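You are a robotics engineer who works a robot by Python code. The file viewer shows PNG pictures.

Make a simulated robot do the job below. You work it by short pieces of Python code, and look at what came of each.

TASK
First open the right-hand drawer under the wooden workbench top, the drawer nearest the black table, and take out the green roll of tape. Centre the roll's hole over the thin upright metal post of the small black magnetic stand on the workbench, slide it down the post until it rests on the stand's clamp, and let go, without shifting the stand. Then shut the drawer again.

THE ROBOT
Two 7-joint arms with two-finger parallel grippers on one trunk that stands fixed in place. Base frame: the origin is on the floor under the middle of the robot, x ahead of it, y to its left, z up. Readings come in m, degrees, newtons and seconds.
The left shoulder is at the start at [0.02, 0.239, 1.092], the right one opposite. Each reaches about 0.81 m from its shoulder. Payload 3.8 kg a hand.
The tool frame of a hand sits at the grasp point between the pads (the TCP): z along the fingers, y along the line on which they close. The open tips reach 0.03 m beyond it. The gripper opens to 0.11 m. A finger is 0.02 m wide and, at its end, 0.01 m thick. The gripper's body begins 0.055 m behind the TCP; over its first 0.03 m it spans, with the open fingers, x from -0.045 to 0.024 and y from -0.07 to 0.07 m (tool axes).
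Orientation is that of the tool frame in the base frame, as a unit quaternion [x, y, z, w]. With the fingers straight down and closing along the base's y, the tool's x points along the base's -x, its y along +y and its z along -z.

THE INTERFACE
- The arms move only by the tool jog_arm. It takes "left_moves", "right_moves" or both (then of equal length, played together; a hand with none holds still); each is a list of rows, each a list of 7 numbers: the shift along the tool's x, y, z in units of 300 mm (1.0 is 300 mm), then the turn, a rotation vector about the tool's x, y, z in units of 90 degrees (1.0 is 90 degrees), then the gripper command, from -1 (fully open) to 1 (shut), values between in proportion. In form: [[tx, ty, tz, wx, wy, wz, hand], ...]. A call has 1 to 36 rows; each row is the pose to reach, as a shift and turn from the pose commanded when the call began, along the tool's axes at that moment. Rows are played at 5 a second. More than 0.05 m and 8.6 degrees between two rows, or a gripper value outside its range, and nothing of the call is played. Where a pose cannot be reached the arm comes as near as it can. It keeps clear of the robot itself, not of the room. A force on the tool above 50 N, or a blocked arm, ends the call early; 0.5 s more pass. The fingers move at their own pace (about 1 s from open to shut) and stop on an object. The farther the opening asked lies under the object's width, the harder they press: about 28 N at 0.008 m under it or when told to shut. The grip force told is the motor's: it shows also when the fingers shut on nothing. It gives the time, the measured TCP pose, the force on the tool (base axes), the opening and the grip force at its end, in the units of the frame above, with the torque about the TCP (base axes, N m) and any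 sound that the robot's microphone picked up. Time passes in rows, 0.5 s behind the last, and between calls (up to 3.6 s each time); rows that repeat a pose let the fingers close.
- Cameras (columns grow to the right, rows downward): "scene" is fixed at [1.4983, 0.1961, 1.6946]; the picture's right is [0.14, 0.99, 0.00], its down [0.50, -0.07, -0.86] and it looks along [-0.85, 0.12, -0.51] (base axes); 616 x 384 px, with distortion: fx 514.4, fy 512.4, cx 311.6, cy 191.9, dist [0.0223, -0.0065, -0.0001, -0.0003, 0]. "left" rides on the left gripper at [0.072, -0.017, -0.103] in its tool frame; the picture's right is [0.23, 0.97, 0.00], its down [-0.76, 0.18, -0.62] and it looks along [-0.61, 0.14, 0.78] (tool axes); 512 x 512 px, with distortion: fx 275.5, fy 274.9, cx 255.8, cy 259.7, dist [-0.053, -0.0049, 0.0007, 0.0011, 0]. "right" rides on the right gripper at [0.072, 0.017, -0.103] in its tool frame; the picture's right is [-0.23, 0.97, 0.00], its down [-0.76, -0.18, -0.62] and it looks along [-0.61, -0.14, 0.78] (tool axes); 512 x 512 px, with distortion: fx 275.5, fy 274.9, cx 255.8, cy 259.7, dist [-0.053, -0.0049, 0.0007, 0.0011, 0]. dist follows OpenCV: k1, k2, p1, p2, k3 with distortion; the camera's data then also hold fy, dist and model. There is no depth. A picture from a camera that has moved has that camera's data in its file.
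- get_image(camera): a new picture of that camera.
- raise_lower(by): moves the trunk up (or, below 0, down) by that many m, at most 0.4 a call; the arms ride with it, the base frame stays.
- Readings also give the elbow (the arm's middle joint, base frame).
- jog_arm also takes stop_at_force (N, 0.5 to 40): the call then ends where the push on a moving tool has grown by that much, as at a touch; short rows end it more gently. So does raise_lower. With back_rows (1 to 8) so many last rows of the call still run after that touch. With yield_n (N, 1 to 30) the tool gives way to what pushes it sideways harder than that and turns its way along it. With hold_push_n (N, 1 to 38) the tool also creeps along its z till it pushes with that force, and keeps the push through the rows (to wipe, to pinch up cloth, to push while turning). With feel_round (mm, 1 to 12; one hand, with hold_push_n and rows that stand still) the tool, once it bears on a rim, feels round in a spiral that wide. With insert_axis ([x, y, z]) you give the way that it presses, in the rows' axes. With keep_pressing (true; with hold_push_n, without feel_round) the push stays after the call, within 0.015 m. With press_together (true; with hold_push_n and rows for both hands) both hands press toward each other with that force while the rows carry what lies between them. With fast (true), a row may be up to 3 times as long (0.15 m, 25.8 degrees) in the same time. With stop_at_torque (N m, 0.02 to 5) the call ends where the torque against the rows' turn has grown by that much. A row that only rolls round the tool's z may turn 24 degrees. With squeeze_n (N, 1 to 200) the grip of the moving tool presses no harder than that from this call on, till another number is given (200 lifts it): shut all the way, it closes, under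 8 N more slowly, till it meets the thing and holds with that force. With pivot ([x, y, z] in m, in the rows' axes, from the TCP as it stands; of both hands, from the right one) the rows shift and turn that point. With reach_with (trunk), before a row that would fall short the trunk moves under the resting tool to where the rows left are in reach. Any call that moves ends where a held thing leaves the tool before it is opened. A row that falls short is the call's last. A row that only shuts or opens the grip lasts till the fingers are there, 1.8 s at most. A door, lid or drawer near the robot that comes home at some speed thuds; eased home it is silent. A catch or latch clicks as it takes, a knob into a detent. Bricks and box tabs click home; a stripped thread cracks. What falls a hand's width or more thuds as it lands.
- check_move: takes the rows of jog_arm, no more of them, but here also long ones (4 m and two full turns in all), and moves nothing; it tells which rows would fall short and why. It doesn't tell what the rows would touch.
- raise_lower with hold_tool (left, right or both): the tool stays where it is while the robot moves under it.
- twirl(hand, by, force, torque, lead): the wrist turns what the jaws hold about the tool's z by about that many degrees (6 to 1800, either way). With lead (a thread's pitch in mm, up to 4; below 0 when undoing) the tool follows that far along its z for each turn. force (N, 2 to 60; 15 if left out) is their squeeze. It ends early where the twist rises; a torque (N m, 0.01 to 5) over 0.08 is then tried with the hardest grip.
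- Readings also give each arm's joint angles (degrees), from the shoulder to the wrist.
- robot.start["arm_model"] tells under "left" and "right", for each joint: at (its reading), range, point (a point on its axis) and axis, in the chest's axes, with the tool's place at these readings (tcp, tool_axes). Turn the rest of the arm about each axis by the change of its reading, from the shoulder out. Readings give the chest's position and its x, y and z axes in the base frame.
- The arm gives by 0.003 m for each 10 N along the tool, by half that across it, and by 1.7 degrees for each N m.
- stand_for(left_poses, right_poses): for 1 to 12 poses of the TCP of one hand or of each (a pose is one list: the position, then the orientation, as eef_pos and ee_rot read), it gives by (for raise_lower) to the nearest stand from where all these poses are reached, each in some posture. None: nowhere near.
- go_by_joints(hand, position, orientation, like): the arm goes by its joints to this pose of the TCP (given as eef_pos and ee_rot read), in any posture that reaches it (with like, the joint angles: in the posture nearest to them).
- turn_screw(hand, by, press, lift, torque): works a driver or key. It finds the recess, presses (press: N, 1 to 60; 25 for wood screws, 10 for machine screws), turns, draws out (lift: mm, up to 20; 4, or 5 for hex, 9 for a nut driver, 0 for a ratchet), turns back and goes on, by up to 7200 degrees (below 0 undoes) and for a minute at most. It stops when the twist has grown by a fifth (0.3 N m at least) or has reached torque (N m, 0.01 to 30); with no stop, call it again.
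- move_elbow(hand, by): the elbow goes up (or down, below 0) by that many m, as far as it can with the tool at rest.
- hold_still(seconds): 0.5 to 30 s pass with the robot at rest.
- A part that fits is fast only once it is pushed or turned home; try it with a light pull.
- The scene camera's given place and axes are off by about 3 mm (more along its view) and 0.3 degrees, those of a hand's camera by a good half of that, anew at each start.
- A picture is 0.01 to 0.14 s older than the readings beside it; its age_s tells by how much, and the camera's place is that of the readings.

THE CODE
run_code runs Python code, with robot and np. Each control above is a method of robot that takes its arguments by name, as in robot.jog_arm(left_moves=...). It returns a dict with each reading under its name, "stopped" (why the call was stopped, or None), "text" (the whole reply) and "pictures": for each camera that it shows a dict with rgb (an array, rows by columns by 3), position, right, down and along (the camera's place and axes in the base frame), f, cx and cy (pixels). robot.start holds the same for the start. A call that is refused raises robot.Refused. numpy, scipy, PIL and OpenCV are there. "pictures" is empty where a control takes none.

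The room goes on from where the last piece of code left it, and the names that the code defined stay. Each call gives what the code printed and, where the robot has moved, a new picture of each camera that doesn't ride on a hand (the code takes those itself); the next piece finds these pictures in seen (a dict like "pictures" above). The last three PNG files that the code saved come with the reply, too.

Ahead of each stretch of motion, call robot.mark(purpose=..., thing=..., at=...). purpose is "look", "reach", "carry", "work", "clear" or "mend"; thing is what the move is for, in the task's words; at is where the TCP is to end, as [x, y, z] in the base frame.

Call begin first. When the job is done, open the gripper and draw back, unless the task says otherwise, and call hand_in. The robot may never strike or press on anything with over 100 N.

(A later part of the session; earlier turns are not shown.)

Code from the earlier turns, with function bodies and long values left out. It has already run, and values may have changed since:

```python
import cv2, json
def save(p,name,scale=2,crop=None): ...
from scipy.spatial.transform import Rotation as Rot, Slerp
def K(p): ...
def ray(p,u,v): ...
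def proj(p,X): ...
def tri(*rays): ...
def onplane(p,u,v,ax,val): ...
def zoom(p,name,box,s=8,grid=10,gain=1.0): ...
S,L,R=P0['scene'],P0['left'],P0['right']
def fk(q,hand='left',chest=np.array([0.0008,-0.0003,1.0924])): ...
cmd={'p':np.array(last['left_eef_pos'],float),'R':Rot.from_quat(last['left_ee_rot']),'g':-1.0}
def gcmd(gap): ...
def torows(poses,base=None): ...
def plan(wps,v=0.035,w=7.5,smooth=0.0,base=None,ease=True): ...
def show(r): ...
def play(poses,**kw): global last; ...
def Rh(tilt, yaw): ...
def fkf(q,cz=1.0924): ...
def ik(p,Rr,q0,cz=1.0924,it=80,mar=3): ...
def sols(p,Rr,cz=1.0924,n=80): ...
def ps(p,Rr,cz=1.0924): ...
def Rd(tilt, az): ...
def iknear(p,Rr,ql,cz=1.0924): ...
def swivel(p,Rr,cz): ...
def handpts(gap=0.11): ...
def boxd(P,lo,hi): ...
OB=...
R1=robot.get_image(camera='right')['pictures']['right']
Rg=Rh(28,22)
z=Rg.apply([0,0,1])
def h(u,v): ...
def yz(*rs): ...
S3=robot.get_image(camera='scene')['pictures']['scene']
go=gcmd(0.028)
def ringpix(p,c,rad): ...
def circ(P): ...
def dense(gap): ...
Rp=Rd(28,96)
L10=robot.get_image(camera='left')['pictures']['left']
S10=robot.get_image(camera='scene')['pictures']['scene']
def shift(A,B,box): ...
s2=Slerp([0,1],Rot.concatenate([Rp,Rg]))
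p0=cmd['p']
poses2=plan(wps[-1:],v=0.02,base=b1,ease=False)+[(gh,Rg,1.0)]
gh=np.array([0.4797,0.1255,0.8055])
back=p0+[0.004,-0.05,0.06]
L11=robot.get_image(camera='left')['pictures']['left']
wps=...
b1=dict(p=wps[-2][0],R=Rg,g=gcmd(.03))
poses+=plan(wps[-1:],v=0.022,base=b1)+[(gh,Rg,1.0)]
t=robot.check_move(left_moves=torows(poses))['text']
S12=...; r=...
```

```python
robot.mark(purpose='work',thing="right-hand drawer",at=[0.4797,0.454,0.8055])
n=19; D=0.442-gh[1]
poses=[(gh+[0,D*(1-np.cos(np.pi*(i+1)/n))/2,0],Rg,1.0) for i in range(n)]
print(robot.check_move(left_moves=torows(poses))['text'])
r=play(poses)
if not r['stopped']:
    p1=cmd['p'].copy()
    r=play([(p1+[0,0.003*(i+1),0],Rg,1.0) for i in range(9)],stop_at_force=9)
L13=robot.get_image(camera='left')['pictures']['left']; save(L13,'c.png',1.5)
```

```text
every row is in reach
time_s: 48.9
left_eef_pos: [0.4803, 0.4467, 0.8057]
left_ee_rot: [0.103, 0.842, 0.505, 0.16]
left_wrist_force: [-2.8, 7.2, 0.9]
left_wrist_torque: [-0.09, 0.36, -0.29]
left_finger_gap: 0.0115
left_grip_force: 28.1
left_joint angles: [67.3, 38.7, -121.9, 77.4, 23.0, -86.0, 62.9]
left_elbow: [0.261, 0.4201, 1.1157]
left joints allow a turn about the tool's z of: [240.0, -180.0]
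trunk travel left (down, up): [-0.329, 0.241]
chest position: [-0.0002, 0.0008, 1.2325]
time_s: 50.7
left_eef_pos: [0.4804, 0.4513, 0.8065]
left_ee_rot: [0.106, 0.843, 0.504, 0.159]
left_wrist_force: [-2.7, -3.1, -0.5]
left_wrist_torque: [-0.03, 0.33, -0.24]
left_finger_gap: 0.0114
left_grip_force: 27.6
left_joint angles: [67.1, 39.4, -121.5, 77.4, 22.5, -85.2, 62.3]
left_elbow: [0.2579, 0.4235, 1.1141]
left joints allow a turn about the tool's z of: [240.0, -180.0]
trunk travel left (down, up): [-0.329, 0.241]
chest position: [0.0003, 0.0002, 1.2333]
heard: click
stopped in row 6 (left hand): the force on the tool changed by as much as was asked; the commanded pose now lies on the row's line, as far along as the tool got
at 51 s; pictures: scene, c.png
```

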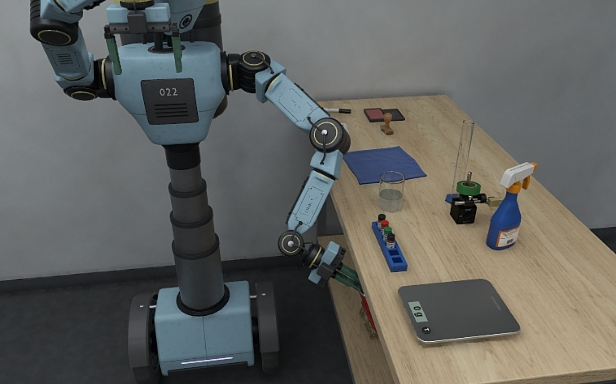

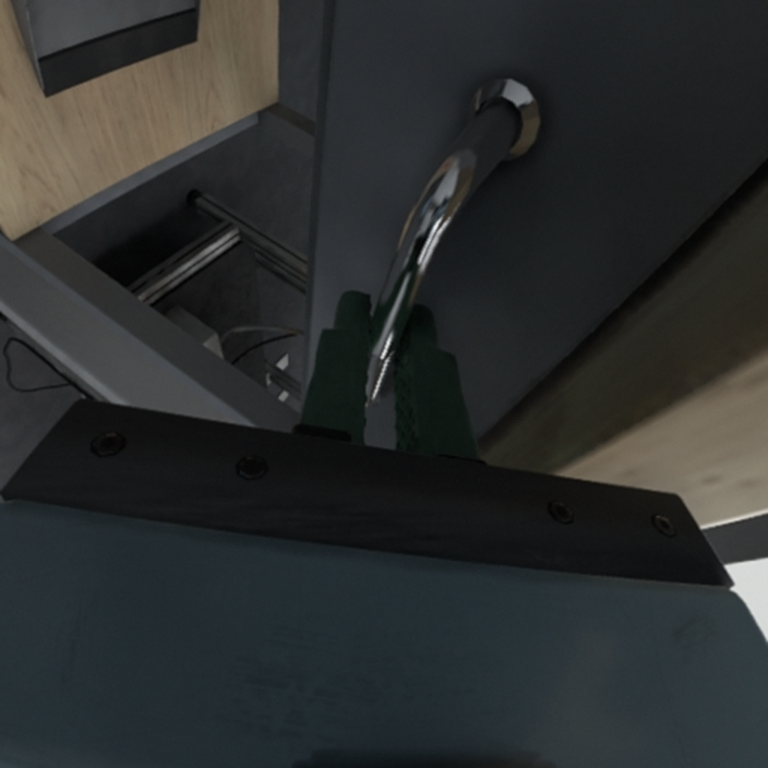

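```python
p1=cmd['p'].copy(); Rc=cmd['R']
end=p1-0.16*z+[0.04,0,0.0]
robot.mark(purpose='clear',thing="right-hand drawer",at=end.tolist())
b0=dict(cmd); b0['g']=go
poses=[(p1,Rc,go)]+plan([(p1-0.05*z+[0.008,0,0],Rg,go),(p1-0.09*z+[0.02,0,0],Rg,gcmd(.04)),(end,Rg,-1.0)],v=0.03,smooth=0.6,base=b0)
t=robot.check_move(left_moves=torows(poses))['text']; print(t, min(boxd(r_.apply(handpts(0.055*(1-g_)))+p_,[-.6,.45,.865],[.92,1.1,.9]) for p_,r_,g_ in poses))
if 'every row' in t:
    r=play(poses)
    L14=robot.get_image(camera='left')['pictures']['left']; S14=robot.get_image(camera='scene')['pictures']['scene']; R14=robot.get_image(camera='right')['pictures']['right']
    print('handle vs start (scene)',shift(S,S14,(348,265,370,302)),'(right cam)',shift(R1,R14,(456,38,478,110)),'bench ref',shift(R1,R14,(470,150,511,225)))
    for n,b in [('stand',(446,203,480,228)),('bottle',(484,160,540,252)),('rack',(368,210,412,275)),('beaker',(375,168,408,214)),('scale',(396,276,525,346))]: print(n,shift(S,S14,b))
    print('roll',shift(S12,S14,(452,168,485,198)))
    save(L14,'c.png',1.5); save(S14,'a.png',2.2); save(R14,'b.png',1.5)
```

```text
every row is in reach 0.0015540784792376083
time_s: 53.6
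left_eef_pos: [0.4607, 0.321, 0.876]
left_ee_rot: [0.092, 0.839, 0.508, 0.169]
left_wrist_force: [-0.6, 0.5, -0.4]
left_wrist_torque: [-0.01, 0.01, -0.05]
left_finger_gap: 0.1096
left_grip_force: 0.1
left_joint angles: [71.4, 32.2, -115.8, 94.1, 27.9, -109.0, 65.3]
left_elbow: [0.2886, 0.388, 1.1257]
left joints allow a turn about the tool's z of: [250.0, -180.0]
trunk travel left (down, up): [-0.329, 0.241]
chest position: [0.0003, 0.0003, 1.2329]
handle vs start (scene) (0.976, array([-0.0848,  0.1295], dtype=float32)) (right cam) (0.946, array([-0.3438, -0.0311], dtype=float32)) bench ref (0.903, array([-0.4439, -0.2093], dtype=float32))
stand (1.0, array([ 0.0037, -0.01  ], dtype=float32))
bottle (1.0, array([-0.0056,  0.0083], dtype=float32))
rack (0.997, array([-0.0613, -0.0646], dtype=float32))
beaker (0.894, array([-0.4303, -0.0405], dtype=float32))
scale (1.0, array([-0.0262, -0.0218], dtype=float32))
roll (1.0, array([-0.0149, -0.0033], dtype=float32))
at 54 s; pictures: scene, c.png, a.png, b.png
```

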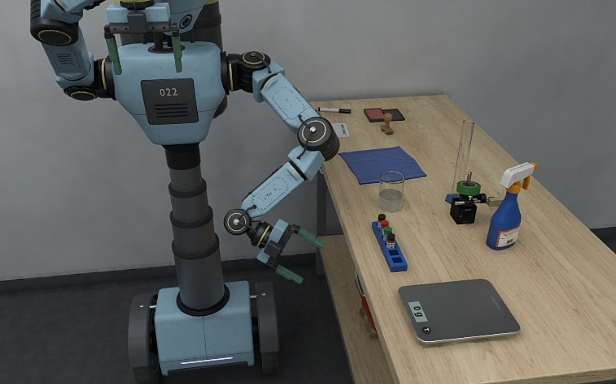

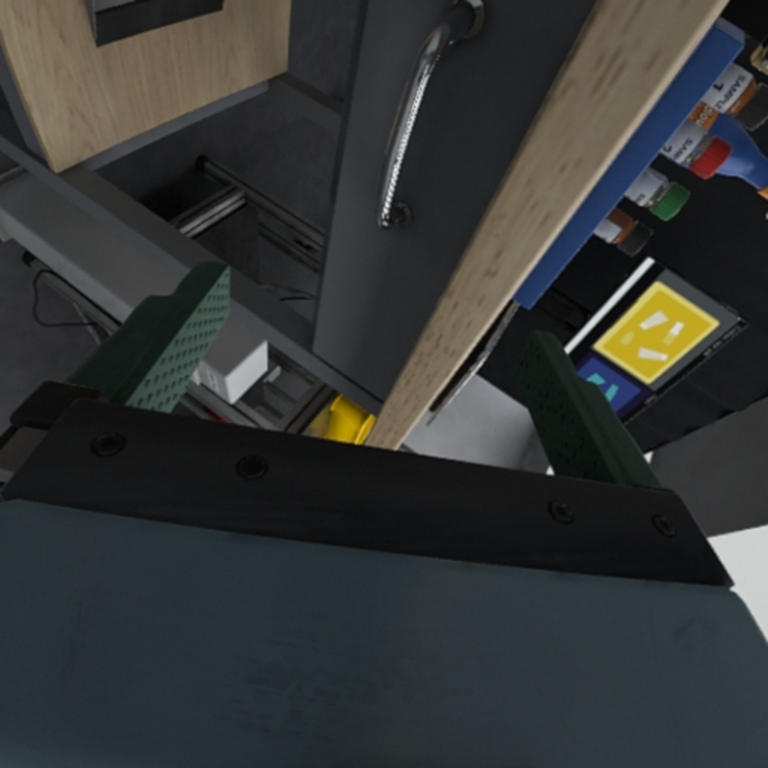

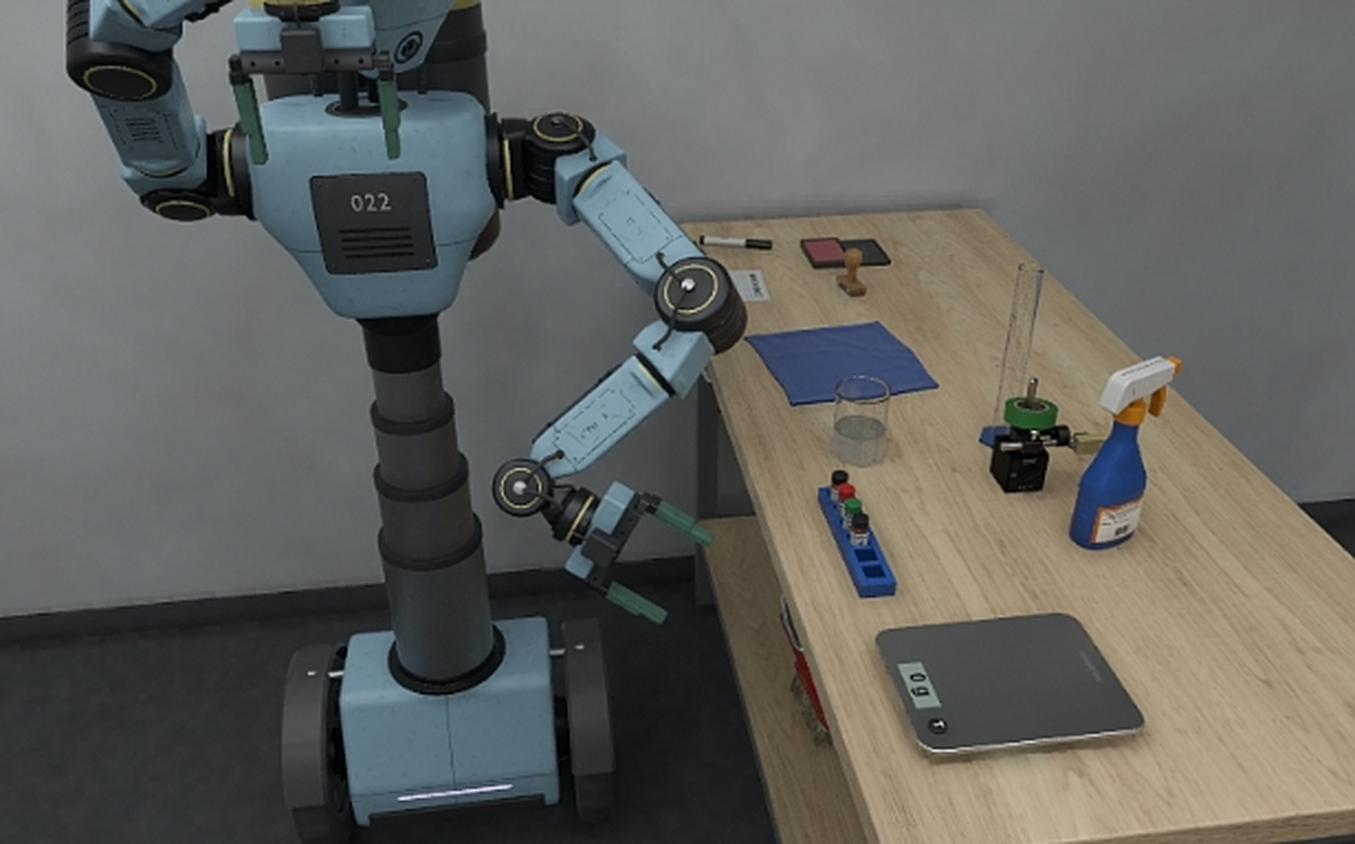

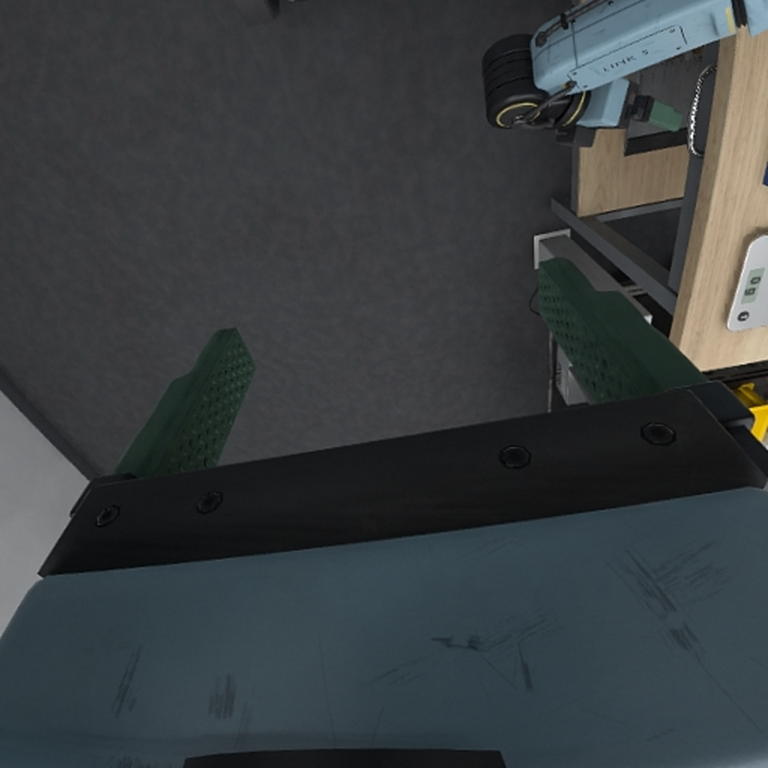

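Request:
hand_in()

```text
Handed in.
```

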